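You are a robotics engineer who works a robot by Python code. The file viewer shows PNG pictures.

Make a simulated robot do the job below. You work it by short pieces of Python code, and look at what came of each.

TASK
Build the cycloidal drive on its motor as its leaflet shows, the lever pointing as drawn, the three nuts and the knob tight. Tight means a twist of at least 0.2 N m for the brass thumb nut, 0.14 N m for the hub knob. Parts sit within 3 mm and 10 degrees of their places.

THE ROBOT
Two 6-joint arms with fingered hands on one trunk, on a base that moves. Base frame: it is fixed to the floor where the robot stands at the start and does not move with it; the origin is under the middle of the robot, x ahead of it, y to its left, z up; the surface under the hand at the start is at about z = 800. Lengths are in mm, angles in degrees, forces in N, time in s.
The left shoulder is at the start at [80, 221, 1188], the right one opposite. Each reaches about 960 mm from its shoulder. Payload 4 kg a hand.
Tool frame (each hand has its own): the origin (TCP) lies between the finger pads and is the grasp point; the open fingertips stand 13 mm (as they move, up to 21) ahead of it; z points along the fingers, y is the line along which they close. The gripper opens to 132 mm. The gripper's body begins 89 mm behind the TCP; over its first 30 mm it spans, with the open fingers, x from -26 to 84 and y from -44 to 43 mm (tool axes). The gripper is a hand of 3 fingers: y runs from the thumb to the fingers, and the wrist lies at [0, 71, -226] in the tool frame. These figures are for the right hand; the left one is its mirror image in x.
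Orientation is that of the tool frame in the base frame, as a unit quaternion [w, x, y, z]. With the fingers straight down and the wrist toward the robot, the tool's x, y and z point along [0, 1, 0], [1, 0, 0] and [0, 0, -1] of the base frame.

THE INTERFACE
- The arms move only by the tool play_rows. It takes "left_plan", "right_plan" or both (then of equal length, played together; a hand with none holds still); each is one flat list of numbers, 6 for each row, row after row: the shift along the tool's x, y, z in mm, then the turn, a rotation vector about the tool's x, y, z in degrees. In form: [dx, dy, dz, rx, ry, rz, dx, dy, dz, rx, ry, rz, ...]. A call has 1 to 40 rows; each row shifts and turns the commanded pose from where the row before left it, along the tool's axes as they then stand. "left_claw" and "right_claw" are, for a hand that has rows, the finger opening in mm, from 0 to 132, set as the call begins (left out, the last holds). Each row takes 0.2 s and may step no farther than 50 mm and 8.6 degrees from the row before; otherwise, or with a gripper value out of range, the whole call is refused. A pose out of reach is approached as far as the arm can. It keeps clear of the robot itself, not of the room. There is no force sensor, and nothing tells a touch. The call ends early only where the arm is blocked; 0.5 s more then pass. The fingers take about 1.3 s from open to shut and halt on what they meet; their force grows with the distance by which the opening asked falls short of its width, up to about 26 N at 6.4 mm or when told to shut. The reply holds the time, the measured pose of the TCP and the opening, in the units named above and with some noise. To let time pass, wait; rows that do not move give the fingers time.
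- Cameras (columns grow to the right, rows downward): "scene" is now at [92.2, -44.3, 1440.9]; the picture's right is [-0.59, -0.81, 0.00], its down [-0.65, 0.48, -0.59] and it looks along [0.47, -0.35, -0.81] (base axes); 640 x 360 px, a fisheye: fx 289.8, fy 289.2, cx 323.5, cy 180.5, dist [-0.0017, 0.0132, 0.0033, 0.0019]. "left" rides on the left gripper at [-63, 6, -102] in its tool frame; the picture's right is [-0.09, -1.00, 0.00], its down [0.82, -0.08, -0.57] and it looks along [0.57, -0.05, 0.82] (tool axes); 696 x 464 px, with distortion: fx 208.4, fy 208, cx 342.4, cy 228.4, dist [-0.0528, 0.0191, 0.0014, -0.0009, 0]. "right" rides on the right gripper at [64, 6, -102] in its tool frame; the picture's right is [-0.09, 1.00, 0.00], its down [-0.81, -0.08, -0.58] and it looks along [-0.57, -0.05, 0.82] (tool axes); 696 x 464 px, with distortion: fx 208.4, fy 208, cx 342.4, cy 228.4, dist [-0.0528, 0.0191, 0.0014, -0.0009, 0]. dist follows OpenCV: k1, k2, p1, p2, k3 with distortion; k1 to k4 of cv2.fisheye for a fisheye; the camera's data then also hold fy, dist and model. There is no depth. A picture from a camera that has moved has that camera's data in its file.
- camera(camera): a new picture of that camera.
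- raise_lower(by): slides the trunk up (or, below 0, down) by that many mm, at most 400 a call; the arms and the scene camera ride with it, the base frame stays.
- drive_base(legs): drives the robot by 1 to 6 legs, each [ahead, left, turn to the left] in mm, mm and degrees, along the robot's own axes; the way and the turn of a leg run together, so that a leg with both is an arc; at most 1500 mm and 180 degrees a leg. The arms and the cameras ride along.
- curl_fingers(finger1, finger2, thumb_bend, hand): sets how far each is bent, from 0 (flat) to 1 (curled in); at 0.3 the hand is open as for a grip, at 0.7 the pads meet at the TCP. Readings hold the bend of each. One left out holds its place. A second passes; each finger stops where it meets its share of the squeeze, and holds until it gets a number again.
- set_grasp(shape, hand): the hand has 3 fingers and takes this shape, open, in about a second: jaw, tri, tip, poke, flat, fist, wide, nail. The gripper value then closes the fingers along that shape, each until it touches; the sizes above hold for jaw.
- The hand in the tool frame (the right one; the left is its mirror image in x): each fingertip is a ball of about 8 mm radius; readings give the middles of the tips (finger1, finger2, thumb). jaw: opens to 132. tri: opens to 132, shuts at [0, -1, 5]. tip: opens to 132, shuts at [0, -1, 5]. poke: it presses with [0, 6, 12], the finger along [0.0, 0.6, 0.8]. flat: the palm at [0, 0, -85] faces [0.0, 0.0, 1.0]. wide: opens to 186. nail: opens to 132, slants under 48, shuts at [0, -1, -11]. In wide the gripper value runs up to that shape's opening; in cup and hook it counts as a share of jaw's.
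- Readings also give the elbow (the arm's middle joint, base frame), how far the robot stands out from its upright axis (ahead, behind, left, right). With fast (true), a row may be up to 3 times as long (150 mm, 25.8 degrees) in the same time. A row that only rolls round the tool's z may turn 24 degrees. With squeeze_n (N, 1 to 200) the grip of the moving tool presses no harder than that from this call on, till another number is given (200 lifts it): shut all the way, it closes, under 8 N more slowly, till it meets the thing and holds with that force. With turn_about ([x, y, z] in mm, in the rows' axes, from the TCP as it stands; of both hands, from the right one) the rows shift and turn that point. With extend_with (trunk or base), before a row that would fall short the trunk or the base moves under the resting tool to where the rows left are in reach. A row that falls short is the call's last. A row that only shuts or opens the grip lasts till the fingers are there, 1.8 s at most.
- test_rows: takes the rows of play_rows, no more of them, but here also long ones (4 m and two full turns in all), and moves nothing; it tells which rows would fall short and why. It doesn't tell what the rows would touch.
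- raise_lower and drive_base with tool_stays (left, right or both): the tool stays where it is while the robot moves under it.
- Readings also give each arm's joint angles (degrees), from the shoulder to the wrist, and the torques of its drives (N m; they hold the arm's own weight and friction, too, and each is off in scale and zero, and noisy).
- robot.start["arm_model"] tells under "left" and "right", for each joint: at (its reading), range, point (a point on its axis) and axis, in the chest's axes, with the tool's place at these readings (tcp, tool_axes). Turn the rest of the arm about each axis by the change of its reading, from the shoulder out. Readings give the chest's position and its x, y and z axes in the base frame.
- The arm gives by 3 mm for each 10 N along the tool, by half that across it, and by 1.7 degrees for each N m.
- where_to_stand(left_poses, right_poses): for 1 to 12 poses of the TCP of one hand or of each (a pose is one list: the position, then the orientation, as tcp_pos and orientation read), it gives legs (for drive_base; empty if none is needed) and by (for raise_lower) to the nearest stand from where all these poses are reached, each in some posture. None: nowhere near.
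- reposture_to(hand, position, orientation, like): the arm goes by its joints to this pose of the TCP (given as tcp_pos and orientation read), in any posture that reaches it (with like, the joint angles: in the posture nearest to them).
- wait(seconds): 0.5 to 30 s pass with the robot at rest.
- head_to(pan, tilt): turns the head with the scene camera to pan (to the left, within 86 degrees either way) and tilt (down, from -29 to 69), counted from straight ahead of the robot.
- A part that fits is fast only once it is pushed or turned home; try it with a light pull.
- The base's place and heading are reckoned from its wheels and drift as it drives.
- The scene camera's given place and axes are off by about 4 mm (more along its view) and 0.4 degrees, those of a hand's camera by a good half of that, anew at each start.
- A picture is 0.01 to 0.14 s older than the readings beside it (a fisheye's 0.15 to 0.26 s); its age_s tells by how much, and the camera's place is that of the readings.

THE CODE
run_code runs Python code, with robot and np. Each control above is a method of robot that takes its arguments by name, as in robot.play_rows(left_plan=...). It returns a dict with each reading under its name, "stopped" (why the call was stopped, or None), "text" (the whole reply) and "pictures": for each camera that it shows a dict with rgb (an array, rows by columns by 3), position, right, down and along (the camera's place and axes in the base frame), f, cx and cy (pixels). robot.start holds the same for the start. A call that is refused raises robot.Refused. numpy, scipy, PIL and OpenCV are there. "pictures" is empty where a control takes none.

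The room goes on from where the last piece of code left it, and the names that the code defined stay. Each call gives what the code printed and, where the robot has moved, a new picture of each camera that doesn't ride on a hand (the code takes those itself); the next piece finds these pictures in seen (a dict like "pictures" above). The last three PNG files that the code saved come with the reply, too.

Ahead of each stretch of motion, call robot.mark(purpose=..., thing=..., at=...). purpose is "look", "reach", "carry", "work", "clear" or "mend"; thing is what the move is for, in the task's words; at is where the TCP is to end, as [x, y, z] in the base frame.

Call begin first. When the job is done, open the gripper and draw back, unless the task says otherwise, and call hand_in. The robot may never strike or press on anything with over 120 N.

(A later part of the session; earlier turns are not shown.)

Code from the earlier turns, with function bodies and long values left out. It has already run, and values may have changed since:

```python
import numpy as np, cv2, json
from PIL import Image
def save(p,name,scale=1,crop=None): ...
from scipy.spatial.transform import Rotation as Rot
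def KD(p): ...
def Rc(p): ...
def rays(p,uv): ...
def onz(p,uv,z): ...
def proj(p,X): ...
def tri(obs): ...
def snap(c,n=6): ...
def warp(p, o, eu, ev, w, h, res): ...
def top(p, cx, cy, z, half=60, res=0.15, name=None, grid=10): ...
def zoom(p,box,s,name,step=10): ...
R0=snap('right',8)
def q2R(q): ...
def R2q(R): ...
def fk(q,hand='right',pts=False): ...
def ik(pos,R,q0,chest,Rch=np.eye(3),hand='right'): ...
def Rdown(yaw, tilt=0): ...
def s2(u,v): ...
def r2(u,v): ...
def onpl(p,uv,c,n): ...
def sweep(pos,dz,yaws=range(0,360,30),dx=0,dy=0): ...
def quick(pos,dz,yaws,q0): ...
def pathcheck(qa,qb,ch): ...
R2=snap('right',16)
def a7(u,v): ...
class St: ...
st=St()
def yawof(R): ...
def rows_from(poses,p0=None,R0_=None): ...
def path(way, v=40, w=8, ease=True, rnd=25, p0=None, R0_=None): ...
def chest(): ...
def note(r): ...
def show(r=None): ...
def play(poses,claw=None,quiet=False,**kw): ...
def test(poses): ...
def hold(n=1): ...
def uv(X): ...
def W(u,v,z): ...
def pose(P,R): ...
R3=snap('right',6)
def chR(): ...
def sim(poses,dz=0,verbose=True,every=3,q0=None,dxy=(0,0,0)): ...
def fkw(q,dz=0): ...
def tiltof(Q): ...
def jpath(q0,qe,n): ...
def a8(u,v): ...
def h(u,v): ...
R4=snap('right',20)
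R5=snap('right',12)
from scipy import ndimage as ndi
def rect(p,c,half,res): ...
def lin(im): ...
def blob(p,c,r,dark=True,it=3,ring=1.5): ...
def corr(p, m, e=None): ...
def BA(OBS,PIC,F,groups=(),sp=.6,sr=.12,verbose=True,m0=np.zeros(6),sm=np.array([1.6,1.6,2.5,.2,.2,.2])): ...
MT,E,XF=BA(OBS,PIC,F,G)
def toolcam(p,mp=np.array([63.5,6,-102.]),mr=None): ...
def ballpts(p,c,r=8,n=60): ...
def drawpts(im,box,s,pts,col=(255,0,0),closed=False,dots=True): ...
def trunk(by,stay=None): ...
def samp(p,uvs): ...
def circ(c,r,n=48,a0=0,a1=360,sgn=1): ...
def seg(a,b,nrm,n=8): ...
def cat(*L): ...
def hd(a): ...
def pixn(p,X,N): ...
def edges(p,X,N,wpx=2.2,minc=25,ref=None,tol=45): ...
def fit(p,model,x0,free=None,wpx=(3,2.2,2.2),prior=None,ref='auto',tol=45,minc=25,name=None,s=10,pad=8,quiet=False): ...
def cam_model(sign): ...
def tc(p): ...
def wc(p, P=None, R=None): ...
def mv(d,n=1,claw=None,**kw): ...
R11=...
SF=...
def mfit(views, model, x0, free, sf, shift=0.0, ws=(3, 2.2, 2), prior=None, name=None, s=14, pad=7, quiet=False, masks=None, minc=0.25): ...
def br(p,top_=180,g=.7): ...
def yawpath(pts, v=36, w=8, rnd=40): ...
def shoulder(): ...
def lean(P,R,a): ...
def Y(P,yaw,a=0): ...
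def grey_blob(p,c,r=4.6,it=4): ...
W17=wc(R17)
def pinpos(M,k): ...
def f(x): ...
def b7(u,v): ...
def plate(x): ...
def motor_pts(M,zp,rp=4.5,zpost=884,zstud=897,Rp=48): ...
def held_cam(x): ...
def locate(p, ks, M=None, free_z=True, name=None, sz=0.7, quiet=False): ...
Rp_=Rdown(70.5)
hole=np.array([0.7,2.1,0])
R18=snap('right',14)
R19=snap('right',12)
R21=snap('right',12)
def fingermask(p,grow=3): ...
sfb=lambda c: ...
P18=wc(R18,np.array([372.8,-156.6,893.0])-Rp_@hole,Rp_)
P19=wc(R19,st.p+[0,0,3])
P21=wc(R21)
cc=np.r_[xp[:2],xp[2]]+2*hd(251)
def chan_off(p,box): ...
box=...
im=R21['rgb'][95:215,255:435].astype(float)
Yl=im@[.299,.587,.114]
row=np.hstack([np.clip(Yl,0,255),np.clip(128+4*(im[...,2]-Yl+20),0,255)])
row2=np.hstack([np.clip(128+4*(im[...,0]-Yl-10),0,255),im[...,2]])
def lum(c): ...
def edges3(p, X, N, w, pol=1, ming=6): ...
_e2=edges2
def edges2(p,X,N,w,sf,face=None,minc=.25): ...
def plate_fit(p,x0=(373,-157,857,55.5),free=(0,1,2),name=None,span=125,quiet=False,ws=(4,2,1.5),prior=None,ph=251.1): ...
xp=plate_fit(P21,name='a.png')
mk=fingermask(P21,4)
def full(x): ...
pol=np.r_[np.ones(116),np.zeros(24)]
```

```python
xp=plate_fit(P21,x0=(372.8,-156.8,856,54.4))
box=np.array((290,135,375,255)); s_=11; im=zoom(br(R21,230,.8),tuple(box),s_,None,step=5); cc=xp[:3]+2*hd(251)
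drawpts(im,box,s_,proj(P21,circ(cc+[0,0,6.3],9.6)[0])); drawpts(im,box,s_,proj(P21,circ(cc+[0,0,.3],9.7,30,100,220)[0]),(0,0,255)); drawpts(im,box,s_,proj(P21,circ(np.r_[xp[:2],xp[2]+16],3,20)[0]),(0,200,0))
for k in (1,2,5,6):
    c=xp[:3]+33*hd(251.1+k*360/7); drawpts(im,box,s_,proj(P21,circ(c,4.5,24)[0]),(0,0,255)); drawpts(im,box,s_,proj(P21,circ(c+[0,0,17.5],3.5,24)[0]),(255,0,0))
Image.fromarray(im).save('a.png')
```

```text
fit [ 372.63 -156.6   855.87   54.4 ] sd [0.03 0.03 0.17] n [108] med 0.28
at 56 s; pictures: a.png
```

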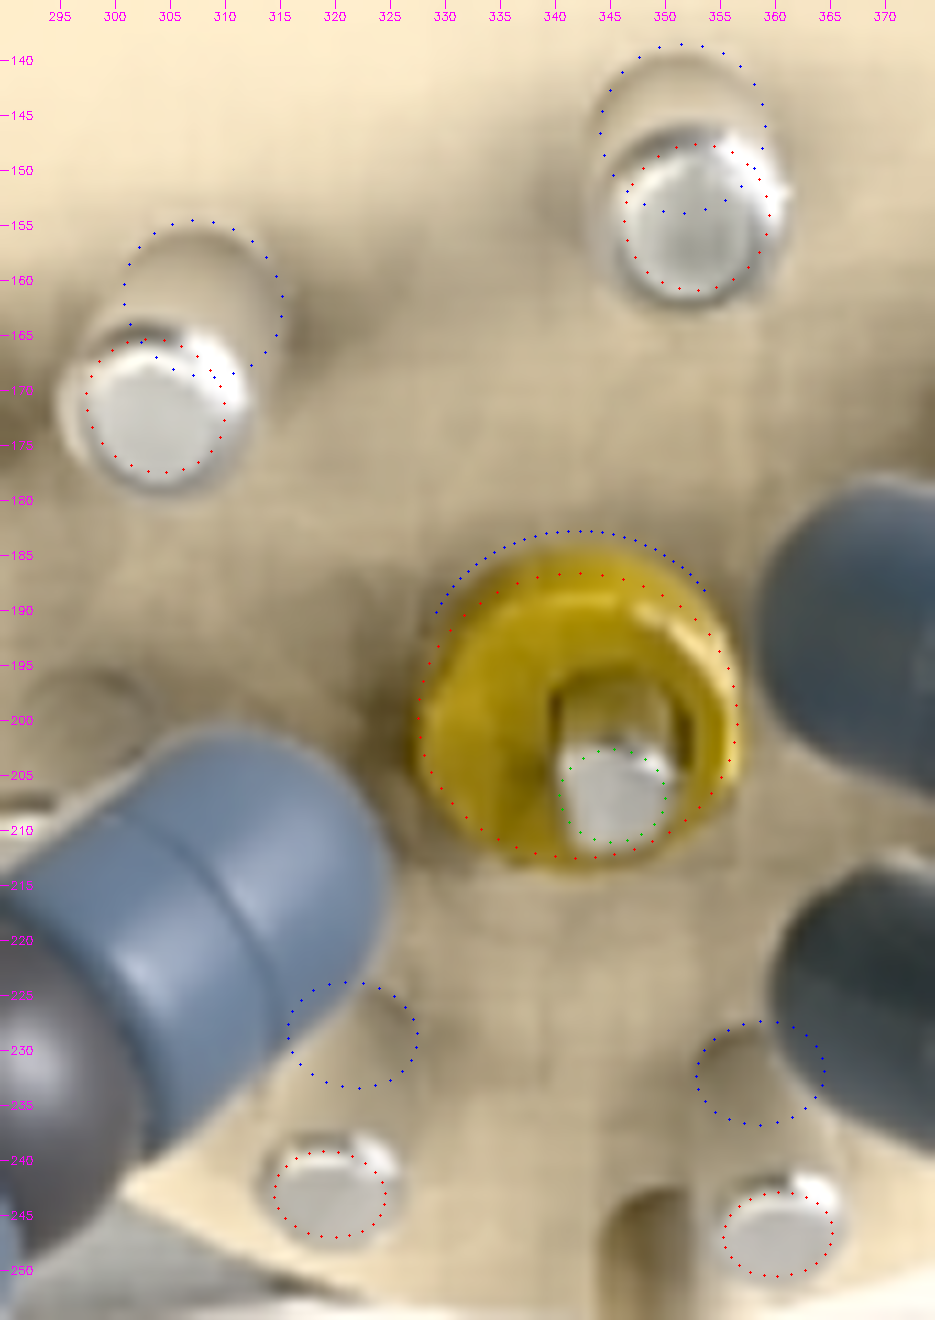

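```python
def cyc(R,e,rp,n=144):
    t=(np.arange(n)+.5)*2*np.pi/n
    P=np.c_[R*np.cos(t)-e*np.cos(7*t),R*np.sin(t)-e*np.sin(7*t)]
    T=np.c_[-R*np.sin(t)+7*e*np.sin(7*t),R*np.cos(t)-7*e*np.cos(7*t)]; T/=np.linalg.norm(T,axis=1,keepdims=True); N=np.c_[T[:,1],-T[:,0]]
    return P-rp*N,N     # valley on +x
def disc_model(hole_off,outer=True):
    # x: centre xyz, valley heading, rp, e, hole circle, hole r, bore r
    def m(x):
        P,N=cyc(33,x[5],x[4]); a=np.radians(x[3]); M=np.array([[np.cos(a),np.sin(a),0],[-np.sin(a),np.cos(a),0]])
        L=[(x[:3]+P@M,N@M)] if outer else []
        L+=[circ(x[:3]+x[6]*hd(x[3]+hole_off+60*k),x[7],14,sgn=-1) for k in range(6)]+[circ(x[:3],x[8],30,sgn=-1)]
        return cat(*L)
    return m
P4=corr(R4,MT,E['R4'])
xbl=mfit([P4],disc_model(0),[489.3,-553.4,806,-9,4.7,2,18.2,4.8,9.9],[0,1,3,4,5,6,7,8],SF['blue'],name='a.png',ws=(2.5,2,1.8))
P0=corr(R0,MT)
best=[]
for a in range(0,60,10):
    x=mfit([P0],disc_model(30),np.r_[181,-523,806,a,xbl[4:]],[0,1,3],SF['orange'],ws=(2,1.5,1.5),quiet=True); best.append(x[:4].round(1))
print(best)
top(P0,181,-523,806,half=40,res=.12,name='b.png')
```

```text
fit [ 489.3  -554.14  806.     -8.68    5.13    1.54   17.96    4.31    9.49] sd [0.03 0.04 0.16 0.03 0.05 0.06 0.04 0.08] n [258] med 0.08
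[array([ 182.2, -520.4,  806. ,   15. ]), array([ 182.2, -520.3,  806. ,   15.8]), array([ 182.3, -520.3,  806. ,   16.1]), array([ 182.3, -520.4,  806. ,   16.9]), array([ 182.3, -520.4,  806. ,   28. ]), array([ 182.1, -520.7,  806. ,   57.9])]
at 56 s; pictures: a.png, b.png
```

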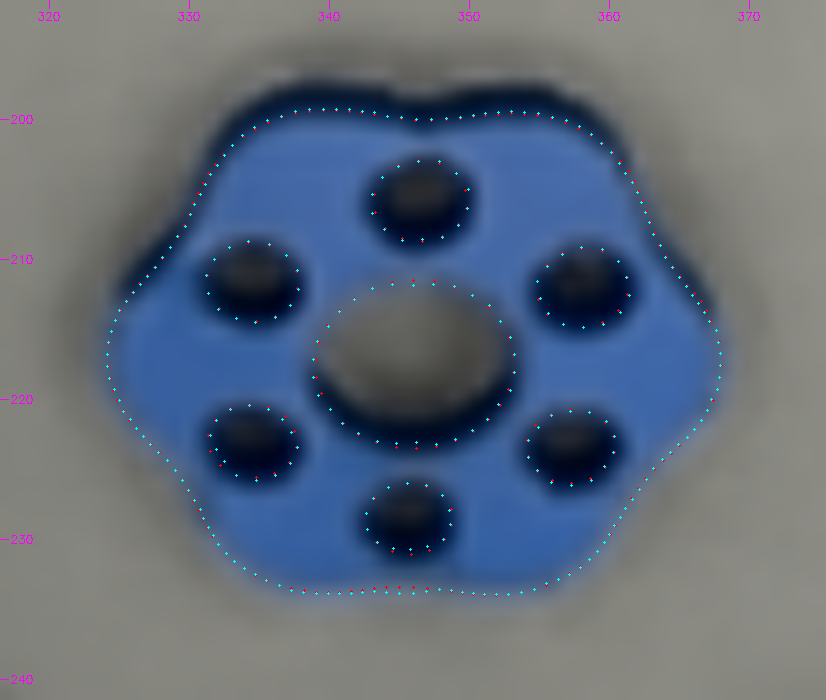

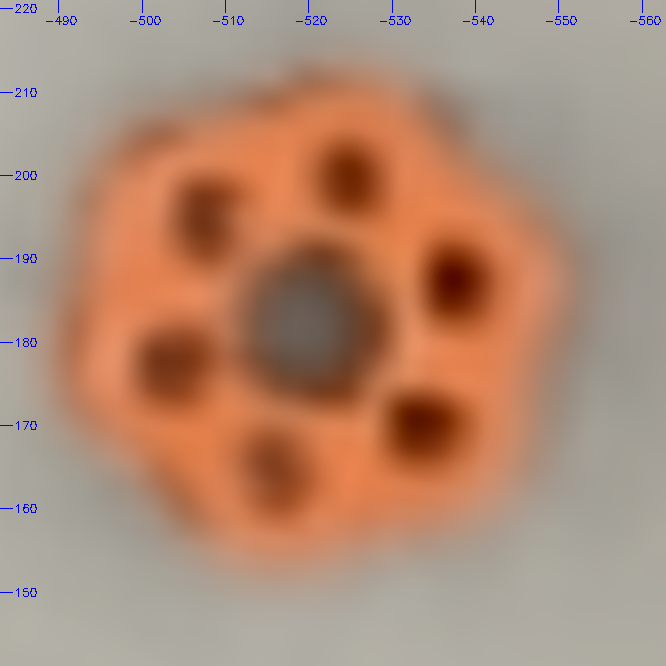

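```python
OR=np.array([182.2,-521.3,0]); MC=np.array([372.8,-156.7,0.])
ps=path([Y(st.p+[0,0,24],70,4),Y(W(410,-55,918),38,19),Y(W(410,-115,918),-15,18),Y(W(395,-230,905),-70,5),Y(W(365,-350,885),-122,0),Y(OR+[0,0,848],-164)],v=36,w=8.2,rnd=25)
w,_=sim(ps,every=4); t=test(ps); print(len(ps),t[:300])
print(robot.test_rows(right_plan=[float(x) for x in rows_from([ps[k] for k in range(0,len(ps),2)]+[ps[-1],Y(OR+[0,0,813],196)]).ravel()])['text'][:300])
```

```text
0 [404. -36. 900.] 70 [ -59.   23.   58.  -20. -114.  -31.] err 0.0 jump 10
4 [409. -54. 916.] 42 [ -54.   11.   79.   -4. -113.   -6.] err 0.0 jump 7
8 [410. -87. 918.] 8 [ -47.    6.   86.   14. -111.   20.] err 0.0 jump 6
12 [ 408. -132.  916.] 336 [ -39.   -1.   93.   29. -105.   44.] err 0.0 jump 6
16 [ 399. -198.  909.] 305 [-29.  -8.  98.  37. -99.  66.] err 0.0 jump 5
20 [ 385. -269.  899.] 273 [-16. -16. 104.  41. -88.  82.] err 0.0 jump 4
24 [ 366. -343.  885.] 241 [ -1. -25. 107.  40. -76.  95.] err 0.0 jump 4
28 [ 343. -413.  859.] 208 [ 17. -31. 106.  41. -62. 102.] err 0.0 jump 5
30 [ 334. -439.  848.] 196 [ 24. -32. 105.  41. -57. 104.] err 0.0 jump 2
31 right hand would fall short: row 29, 30, 31 (row 29: the arm would meet the robot's body; short by 7.0 mm and 3.0 degrees; no clear posture reaches the last pose from here; it does with the base 71.0 mm ahead and 71.0 to the left; it does with the tool turned by [-14.0, -4.0, 0.0] degrees about the 
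right hand would fall short: row 15, 16, 17, 18 (row 15: the arm would meet the robot's body; short by 7.0 mm and 3.0 degrees; no clear posture reaches the last pose from here; it does with the base 71.0 mm ahead and 71.0 to the left; it does with the tool turned by [-14.0, -4.0, 0.0] degrees about
at 56 s; pictures: scene
```

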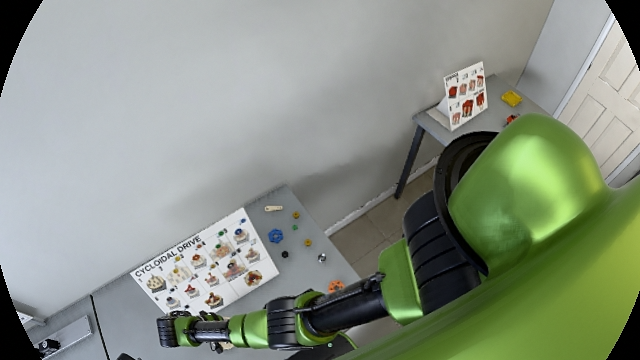

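```python
def onx(p,uv_,x):
    d=rays(p,uv_)[0]; o=p['position']; return o+d*(x-o[0])/d[0]
T0=tc(R5)
for nm,dip,pip in (('w7',(387.5,189.5),(442,217)),('w27',(412,187),(467,222)),('w50',(434,186),(487,223)),('w132',(487,188),(507,227))):
    print(nm,[onx(T0,dip,x).round(1) for x in (19,21,23)],[onx(T0,pip,x).round(1) for x in (21,23)])
ps=path([Y(st.p+[0,0,24],70,3),Y(W(400,-80,922),88,6),Y(W(375,-300,900),120,0),Y(OR+[0,0,848],136)],v=38,w=8.2,rnd=25)
w,_=sim(ps,every=3); t=test(ps+[Y(OR+[0,0,813],136)]); print(len(ps),t[:300])
```

```text
w7 [array([19., 25., -6.]), array([ 21. ,  24.2, -10.3]), array([ 23. ,  23.4, -14.5])] [array([ 21. ,  39.7, -37.6]), array([ 23. ,  38.1, -40.5])]
w27 [array([19. , 37.5, -5.4]), array([21. , 36.1, -9.6]), array([ 23. ,  34.8, -13.9])] [array([ 21. ,  46.9, -41.9]), array([ 23. ,  45. , -44.7])]
w50 [array([19. , 48.3, -6.2]), array([ 21. ,  46.5, -10.4]), array([ 23. ,  44.6, -14.6])] [array([ 21. ,  53.2, -43.4]), array([ 23. ,  51. , -46.1])]
w132 [array([ 19. ,  71.2, -12.8]), array([ 21. ,  68.4, -16.7]), array([ 23. ,  65.5, -20.6])] [array([ 21. ,  58.2, -46.6]), array([ 23. ,  55.8, -49.1])]
0 [404. -36. 901.] 70 [ -59.   23.   58.  -20. -114.  -31.] err 0.0 jump 10
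3 [ 397. -102.  920.] 91 [ -59.    7.   84.  -32. -110.  -55.] err 0.0 jump 8
6 [ 385. -213.  909.] 107 [-52.  -8.  99. -38. -99. -76.] err 0.0 jump 7
9 [ 369. -321.  892.] 122 [-39. -23. 108. -40. -78. -95.] err 0.0 jump 8
12 [ 339. -423.  854.] 134 [ -12.  -34.  107.  -35.  -46. -122.] err 0.0 jump 13
13 [ 334. -439.  848.] 136 [  -4.  -34.  106.  -30.  -40. -132.] err 0.0 jump 10
14 every row is in reach
right fingertips at the last pose, as now bent (base frame): [[159.0, -517.0, 807.0], [176.0, -500.0, 807.0], [194.0, -534.0, 808.0]]
at 56 s; pictures: scene
```

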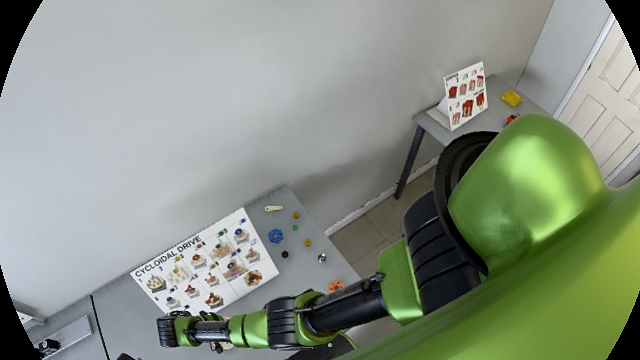

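```python
robot.mark(purpose='reach',thing='orange disc',at=[182.2,-521.3,814])
ps=path([Y(st.p+[0,0,24],70,3),Y(W(400,-80,922),88,6),Y(W(375,-300,900),120,0),Y(OR+[0,0,840],136)],v=36,w=8.2,rnd=25)
play(ps[:2],quiet=True); R22=snap('right',8); P22=wc(R22)
play(ps[2:],claw=64)
R23=snap('right',12); P23=wc(R23)
xo=mfit([P23],disc_model(30),np.r_[182.2,-521.3,806.3,16,4.9,1.9,18,4.6,9.8],[0,1,3,4,5,6,7,8],1,name='a.png',ws=(3,2,1.5),masks=[fingermask(R23)])
zoom(R23,(240,110,460,290),6,'b.png'); print(st.r['right_fingertips'])
```

```text
t 60.6 stop None tcp [ 179.6 -521.4  838.9] d [-2.6 -0.1 -1.1] drot [-0.19  0.17 -0.1 ] yaw 135.9 w 63.2 q [-5.2, -33.9, 0.0, 104.3, -32.0, -39.4, -129.3] tau [0.25, -2.41, 0.35, 5.57, -0.34, 0.16, 0.02] chest [-5.3, -207.6, 1547.5]
fit [ 186.29 -522.4   806.3    16.53    5.46    1.88   18.68    9.69   10.09] sd [0.04 0.03 0.15 0.03 0.03 0.14 0.12 0.09] n [125] med 0.15
[[12.3, 40.2, 5.4], [-10.9, 39.1, 5.2], [-0.1, -41.3, 5.8]]
at 61 s; pictures: scene, a.png, b.png
```

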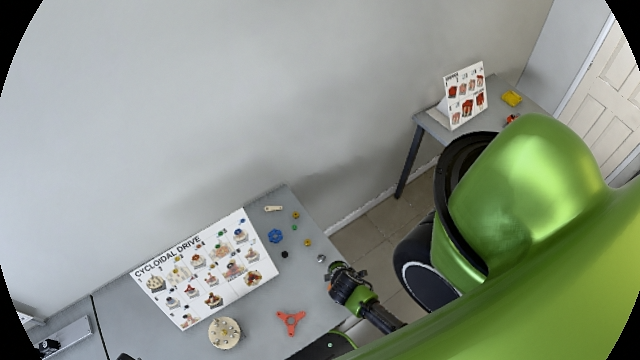

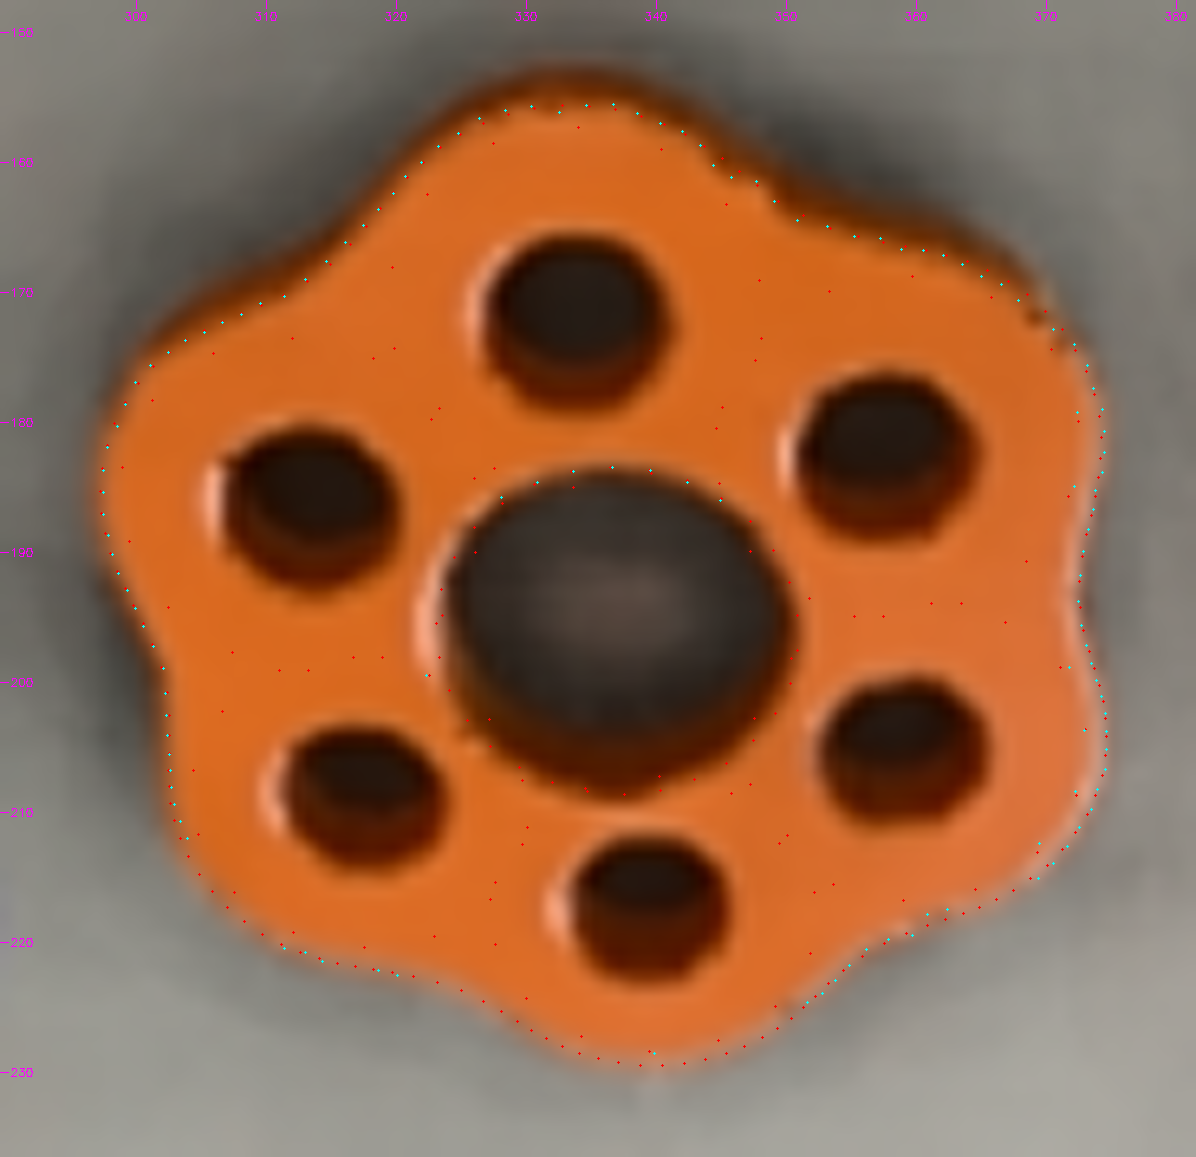

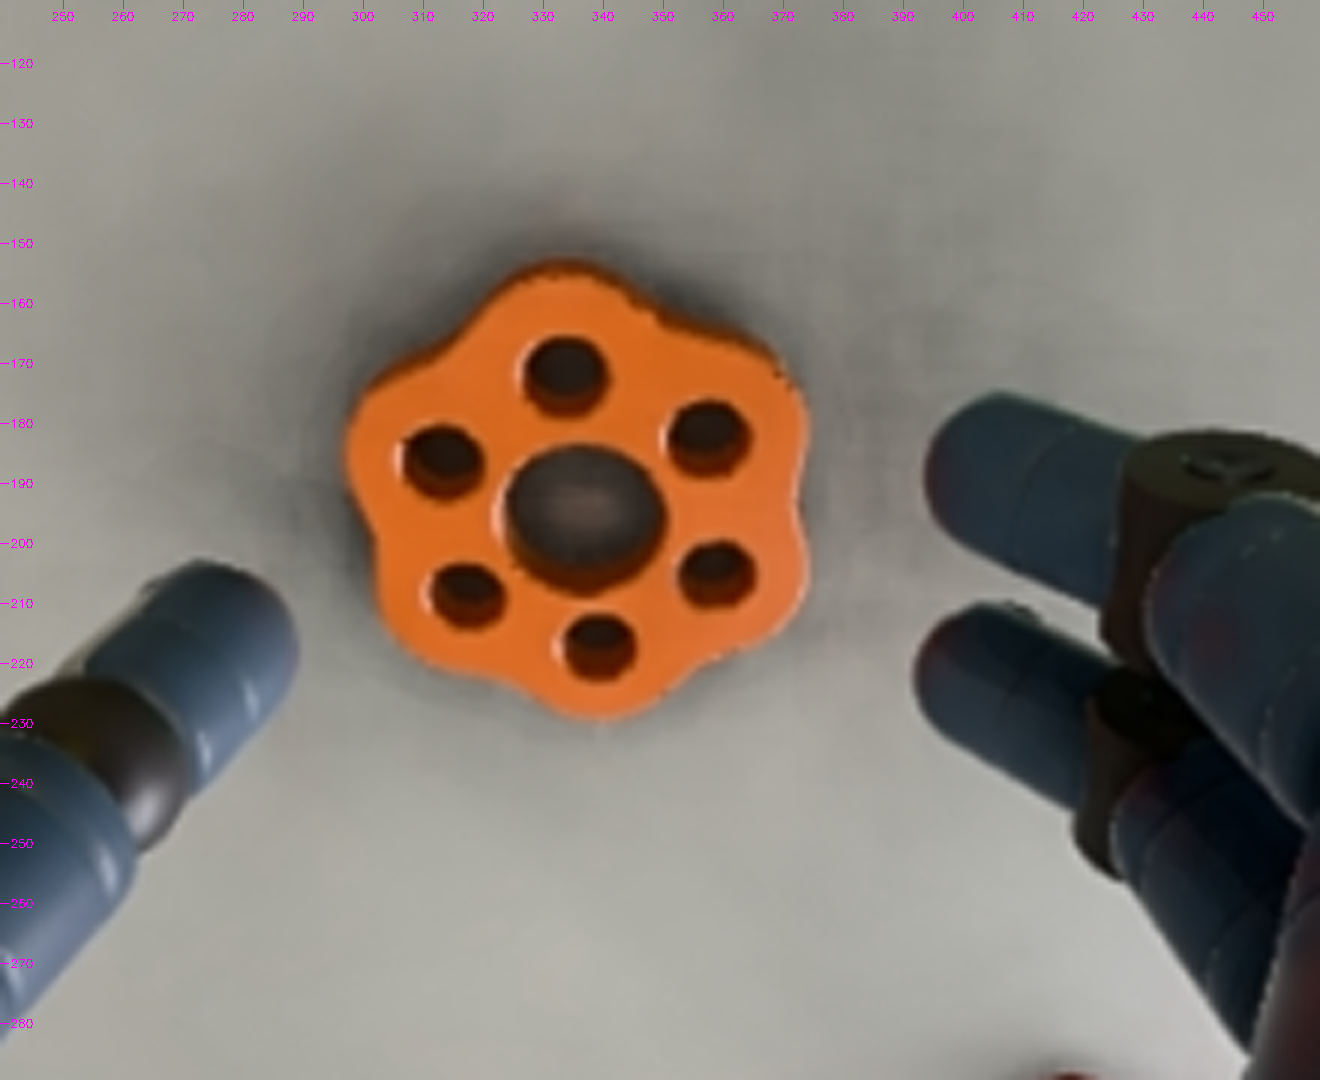

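```python
xo=mfit([P23],disc_model(30),np.r_[186.3,-522.4,806.3,16.5,5.3,1.9,18,4.6,9.8],[0,1,3,4,5,6,7,8],1,name='a.png',ws=(3,2,1.5))
Rg=Rdown(xo[3]+120)
play(path([([xo[0],xo[1],822],Rg),([xo[0],xo[1],814.3],Rg)],v=8))
R24=snap('right',10); print(st.r['right_fingertips'])
x=mfit([tc(R24)],disc_model(30),np.r_[0,0,8,90,xo[4:]],[0,1,2,3],1,name='b.png',ws=(4,2,1.5))
```

```text
fit [ 186.32 -522.43  806.3    16.3     5.46    1.88   18.      4.89   10.03] sd [0.02 0.02 0.09 0.02 0.03 0.03 0.02 0.04] n [224] med 0.14
t 61.9 stop None tcp [ 184.4 -523.1  813.9] d [-1.9 -0.7 -0.4] drot [-0.14  0.32  0.22] yaw 136.5 w 63.2 q [-4.7, -31.5, 0.0, 98.5, -33.6, -36.0, -127.8] tau [0.95, -2.08, 0.41, 4.18, -0.02, 0.31, 0.04] chest [-5.4, -207.6, 1547.6]
[[12.3, 40.2, 5.4], [-10.9, 39.1, 5.2], [-0.1, -41.3, 5.8]]
fit [ 0.01  0.91  8.7  90.31  5.46  1.88 18.    4.89 10.03] sd [0.05 0.02 0.1  0.09] n [221] med 0.27
at 62 s; pictures: scene, a.png, b.png
```

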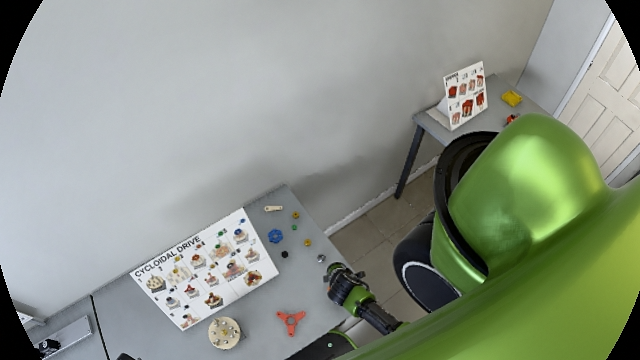

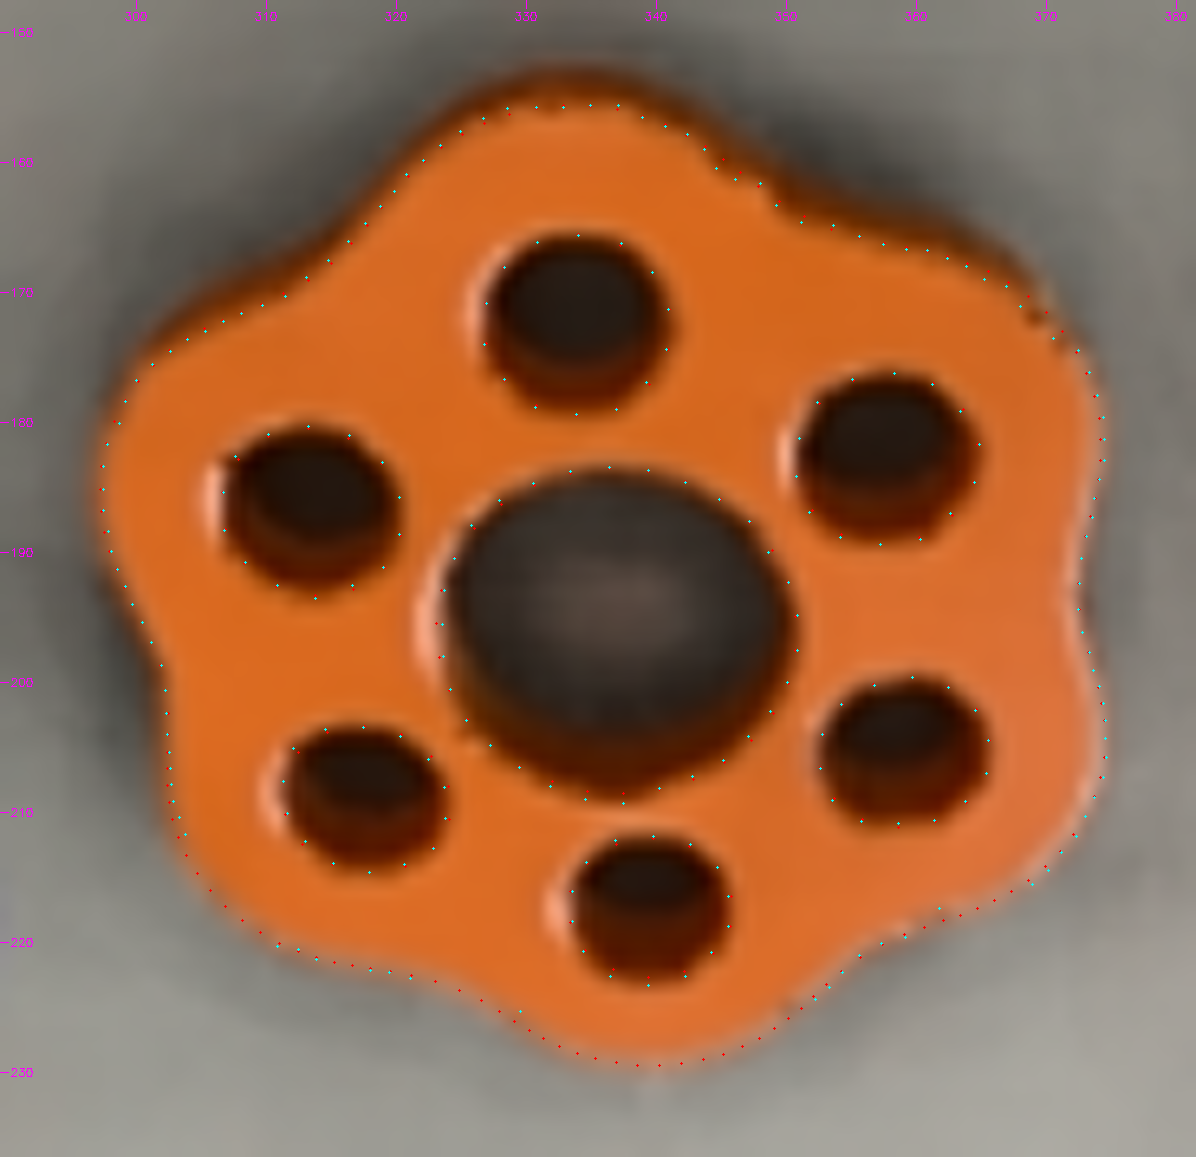

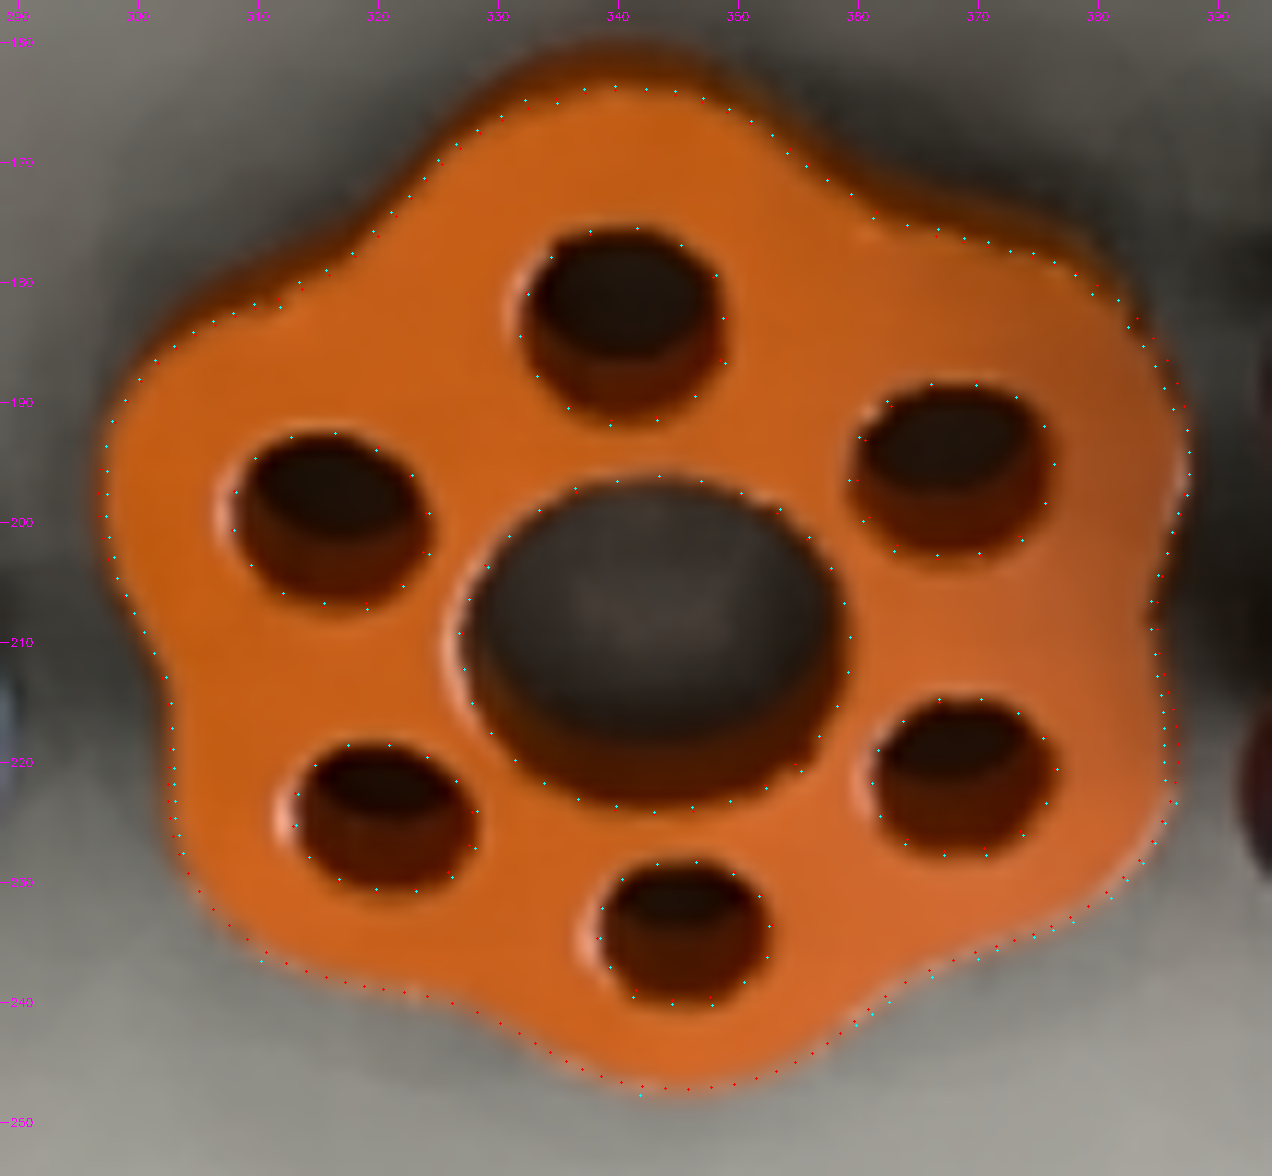

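```python
mv(st.R@[0,0.6,0.9],1,quiet=True)
play(hold(1),claw=0,squeeze_n=10); print(st.r['right_fingertips'])
R25=snap('right',6)
robot.mark(purpose='carry',thing='orange disc',at=[372.2,-158.6,886])
play(path([(st.p+[0,0,26],st.R)],v=8))
R26=snap('right',12); print(st.r['right_fingertips'])
Image.fromarray(np.hstack([zoom(p,(280,150,410,260),6,None) for p in (R25,R26)])).save('a.png')
```

```text
t 63.4 stop None tcp [ 185.7 -521.3  815.1] d [-0.2  0.7  1.7] drot [0.02 0.26 0.22] yaw 136.5 w 49.7 q [-4.6, -31.5, 0.0, 98.6, -33.3, -35.9, -128.0] tau [0.45, -3.59, 0.31, 3.74, -0.21, 0.1, 0.0] chest [-5.5, -207.3, 1547.5]
[[12.2, 33.5, 5.2], [-12.3, 34.8, 4.0], [0.1, -34.1, 3.6]]
t 64.8 stop None tcp [ 184.4 -521.5  838.5] d [-1.5  0.5 -0.9] drot [-0.2   0.17  0.22] yaw 136.5 w 42.4 q [-4.9, -33.3, 0.0, 103.9, -31.3, -39.1, -130.5] tau [1.12, -3.1, 0.49, 6.08, -0.17, 0.17, -0.03] chest [-5.2, -207.8, 1547.5]
[[12.2, 28.6, 5.1], [-12.2, 28.6, 4.5], [-0.4, -28.2, 2.7]]
at 65 s; pictures: scene, a.png
```

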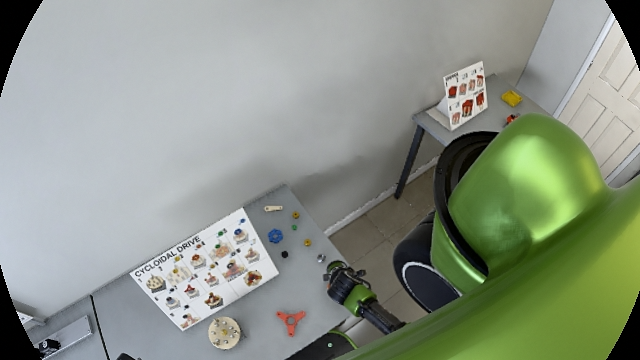

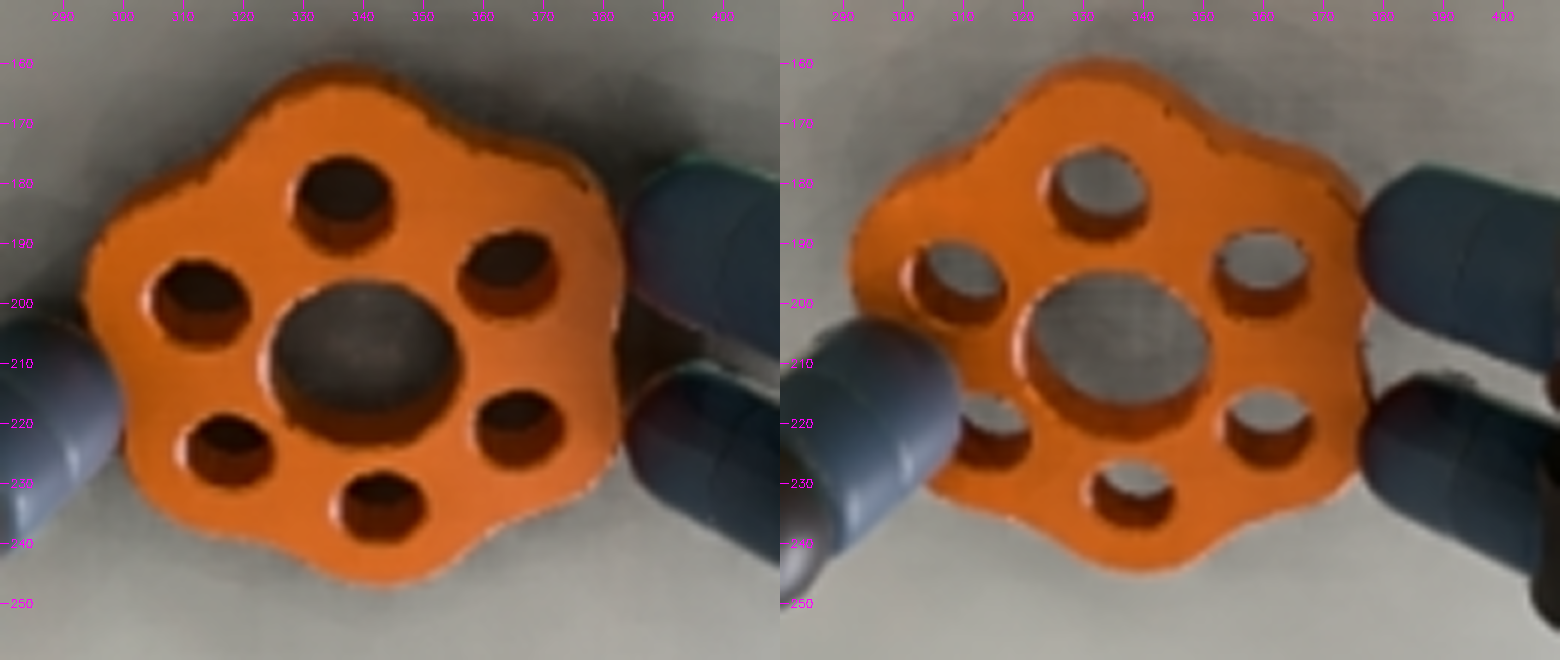

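```python
def posed(model,idx0=9):
    # adds two tilt angles (about x and y, degrees) round the centre
    def m(x):
        X,N=model(x); R=Rot.from_rotvec(np.radians([x[idx0],x[idx0+1],0])).as_matrix()
        return (X-x[:3])@R.T+x[:3],N@R.T
    return m
def notfinger(p,grow=2):
    c=p['rgb'].astype(float); m=(c[...,2]>c[...,0]*1.1+2)&(c[...,1]>c[...,0]*.9); m=ndi.binary_opening(m,iterations=2); m=ndi.binary_dilation(m,iterations=grow)
    return lambda u: ~m[np.clip(np.round(u[:,1]).astype(int),0,m.shape[0]-1),np.clip(np.round(u[:,0]).astype(int),0,m.shape[1]-1)]
DP=xo[4:].copy()
x26=mfit([tc(R26)],posed(disc_model(30)),np.r_[0.3,-3,9.5,90,DP,-4,0],[0,1,2,3,9,10],SF['orange'],name='a.png',ws=(4,2.5,2),masks=[notfinger(R26)])
x26=mfit([tc(R26)],posed(disc_model(30)),x26,[0,1,2,3,9,10],0,name='b.png',ws=(1.5,1.2),masks=[notfinger(R26)])
```

```text
fit [ 0.33 -3.98 11.51 90.56  5.46  1.88 18.    4.89 10.03 -6.53 -1.02] sd [0.06 0.03 0.12 0.1  0.17 0.16] n [216] med 0.18
fit [-0.13 -3.86 12.04 90.94  5.46  1.88 18.    4.89 10.03 -5.22  0.26] sd [0.08 0.03 0.16 0.13 0.2  0.18] n [209] med 0.28
at 65 s; pictures: a.png, b.png
```

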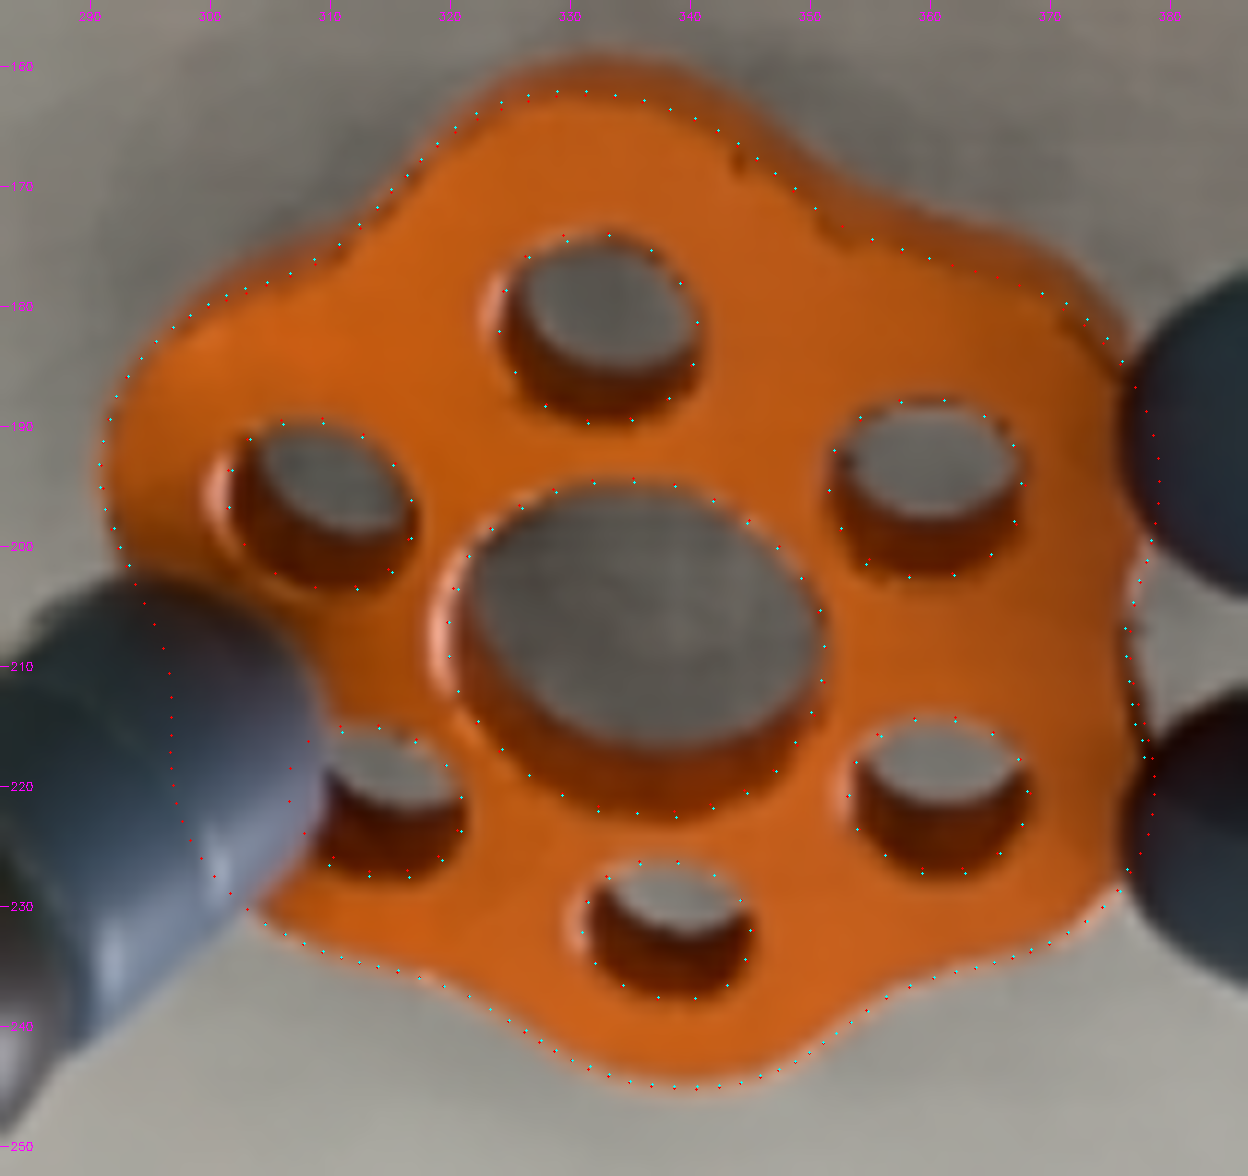

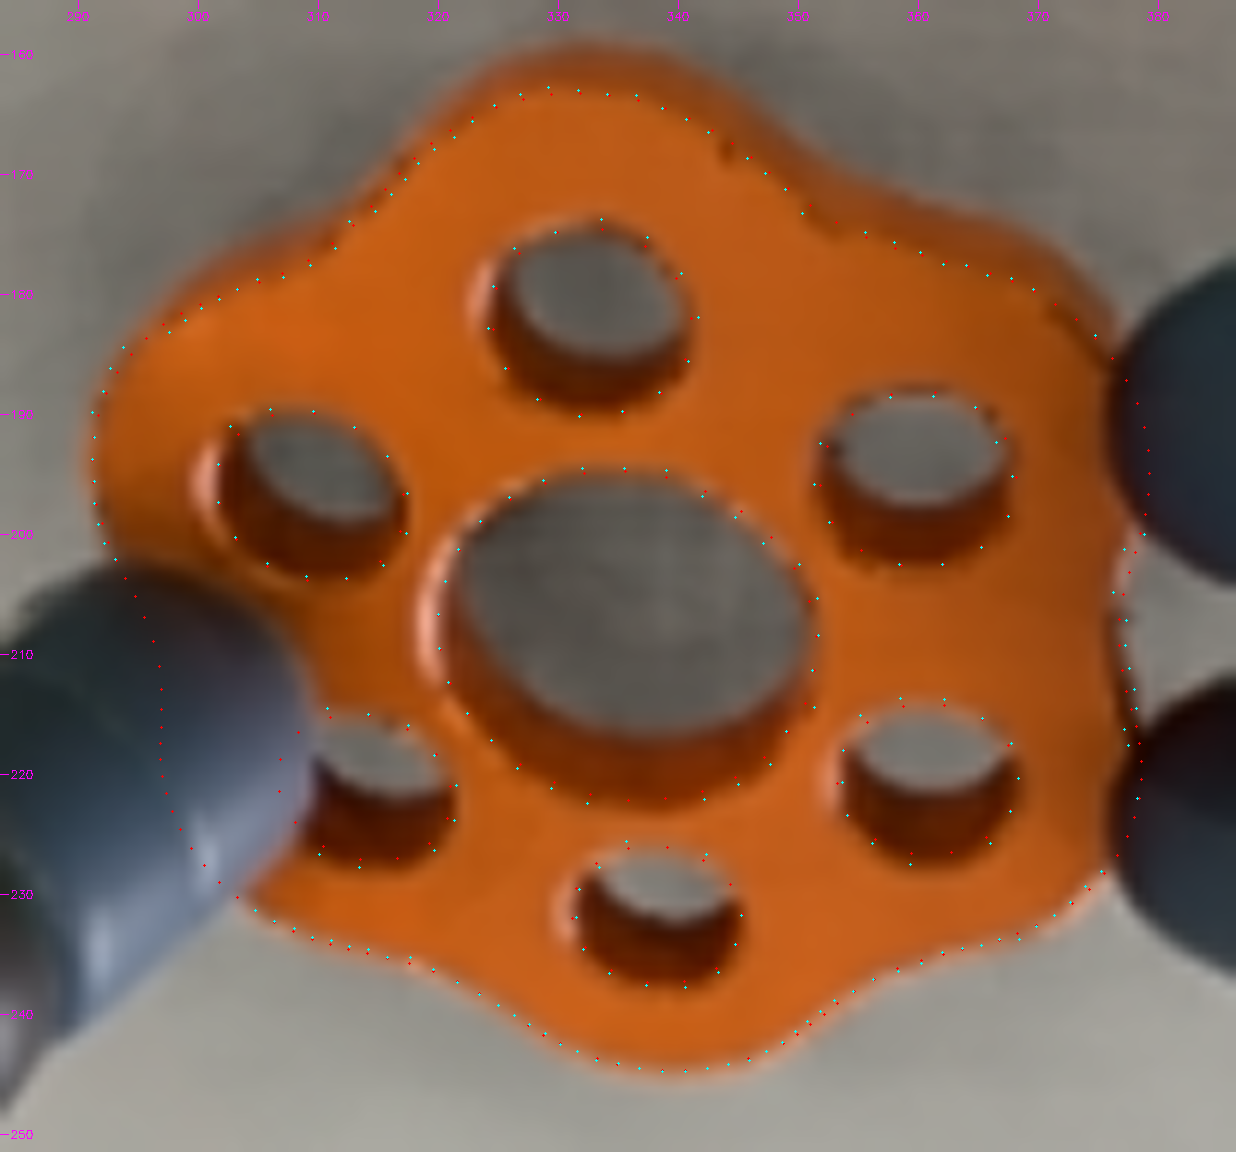

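```python
def place_pose(ct,a,tilt,Cw,hw):
    Rd=Rot.from_rotvec(np.radians([tilt[0],tilt[1],0])).as_matrix()@Rot.from_rotvec([0,0,np.radians(a)]).as_matrix()
    x=hd(hw); z=np.array([0,0,-1.]); Rw=np.c_[x,np.cross(z,x),z]; R=Rw@Rd.T
    return np.array(Cw,float)-R@np.array(ct),R
PH=251.1; ECC=2.0
Cw=MC+ECC*hd(PH)
T,Rr=place_pose([0.2,-3.9,11.7],90.6,(-5.5,0),Cw+[0,0,890],131.1)
ps=path([Y(W(360,-330,905),135),(T+[0,0,30]+W(-6,-45,0),Rr),(T+[0,0,28],Rr),(T,Rr)],v=30,w=8,rnd=12)
w,_=sim(ps); t=test(ps); print(t[:200])
if w<1 and 'every row' in t:
    play(ps)
    R27=snap('right',14); P27=wc(R27); zoom(R27,(230,80,470,290),6,'a.png'); print(st.r['right_fingertips'])
    x27=mfit([tc(R27)],posed(disc_model(30)),x26,[0,1,2,3,9,10],SF['orange'],name='b.png',ws=(4,2.5,2),masks=[notfinger(R27)])
    xp=plate_fit(P27,x0=(372.8,-156.8,856,54.4),name='c.png')
```

```text
0 [ 341. -427.  847.] 136 [ -10.  -33.  105.  -33.  -43. -126.] err 0.0 jump 5
3 [ 355. -354.  890.] 135 [ -32.  -29.  111.  -38.  -64. -109.] err 0.0 jump 7
6 [ 367. -274.  911.] 134 [ -48.  -21.  109.  -40.  -79. -100.] err 0.0 jump 5
9 [ 378. -189.  920.] 133 [-58.  -9. 101. -43. -89. -93.] err 0.0 jump 4
12 [ 389. -104.  929.] 132 [-64.   3.  89. -45. -94. -88.] err 0.0 jump 4
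15 [399. -33. 916.] 132 [-67.  14.  72. -45. -93. -82.] err 0.0 jump 6
16 [399. -33. 901.] 132 [-67.  15.  68. -45. -91. -80.] err 0.0 jump 3
every row is in reach
right fingertips at the last pose, as now bent (base frame): [[340.0, -142.0, 892.0], [358.0, -126.0, 892.0], [387.0, -176.0, 899.0]]
t 68.6 stop None tcp [ 367.8 -155.8  900.3] d [-1.2 -1.1 -1. ] drot [-0.02  0.    0.07] yaw 131.8 w 42.2 q [-67.3, 14.9, 0.0, 68.4, -45.0, -90.7, -79.9] tau [0.19, 14.04, 0.44, 5.66, -0.47, -0.11, 0.01] chest [-4.9, -205.8, 1547.9]
[[12.2, 28.6, 5.1], [-12.2, 28.6, 4.5], [-0.4, -28.2, 2.7]]
fit [ 0.44 -3.96 11.4  90.63  5.46  1.88 18.    4.89 10.03 -5.32 -1.33] sd [0.07 0.03 0.13 0.1  0.18 0.17] n [213] med 0.19
fit [ 373.03 -157.68  857.04   54.4 ] sd [0.03 0.03 0.11] n [151] med 0.26
at 69 s; pictures: scene, a.png, b.png, c.png
```

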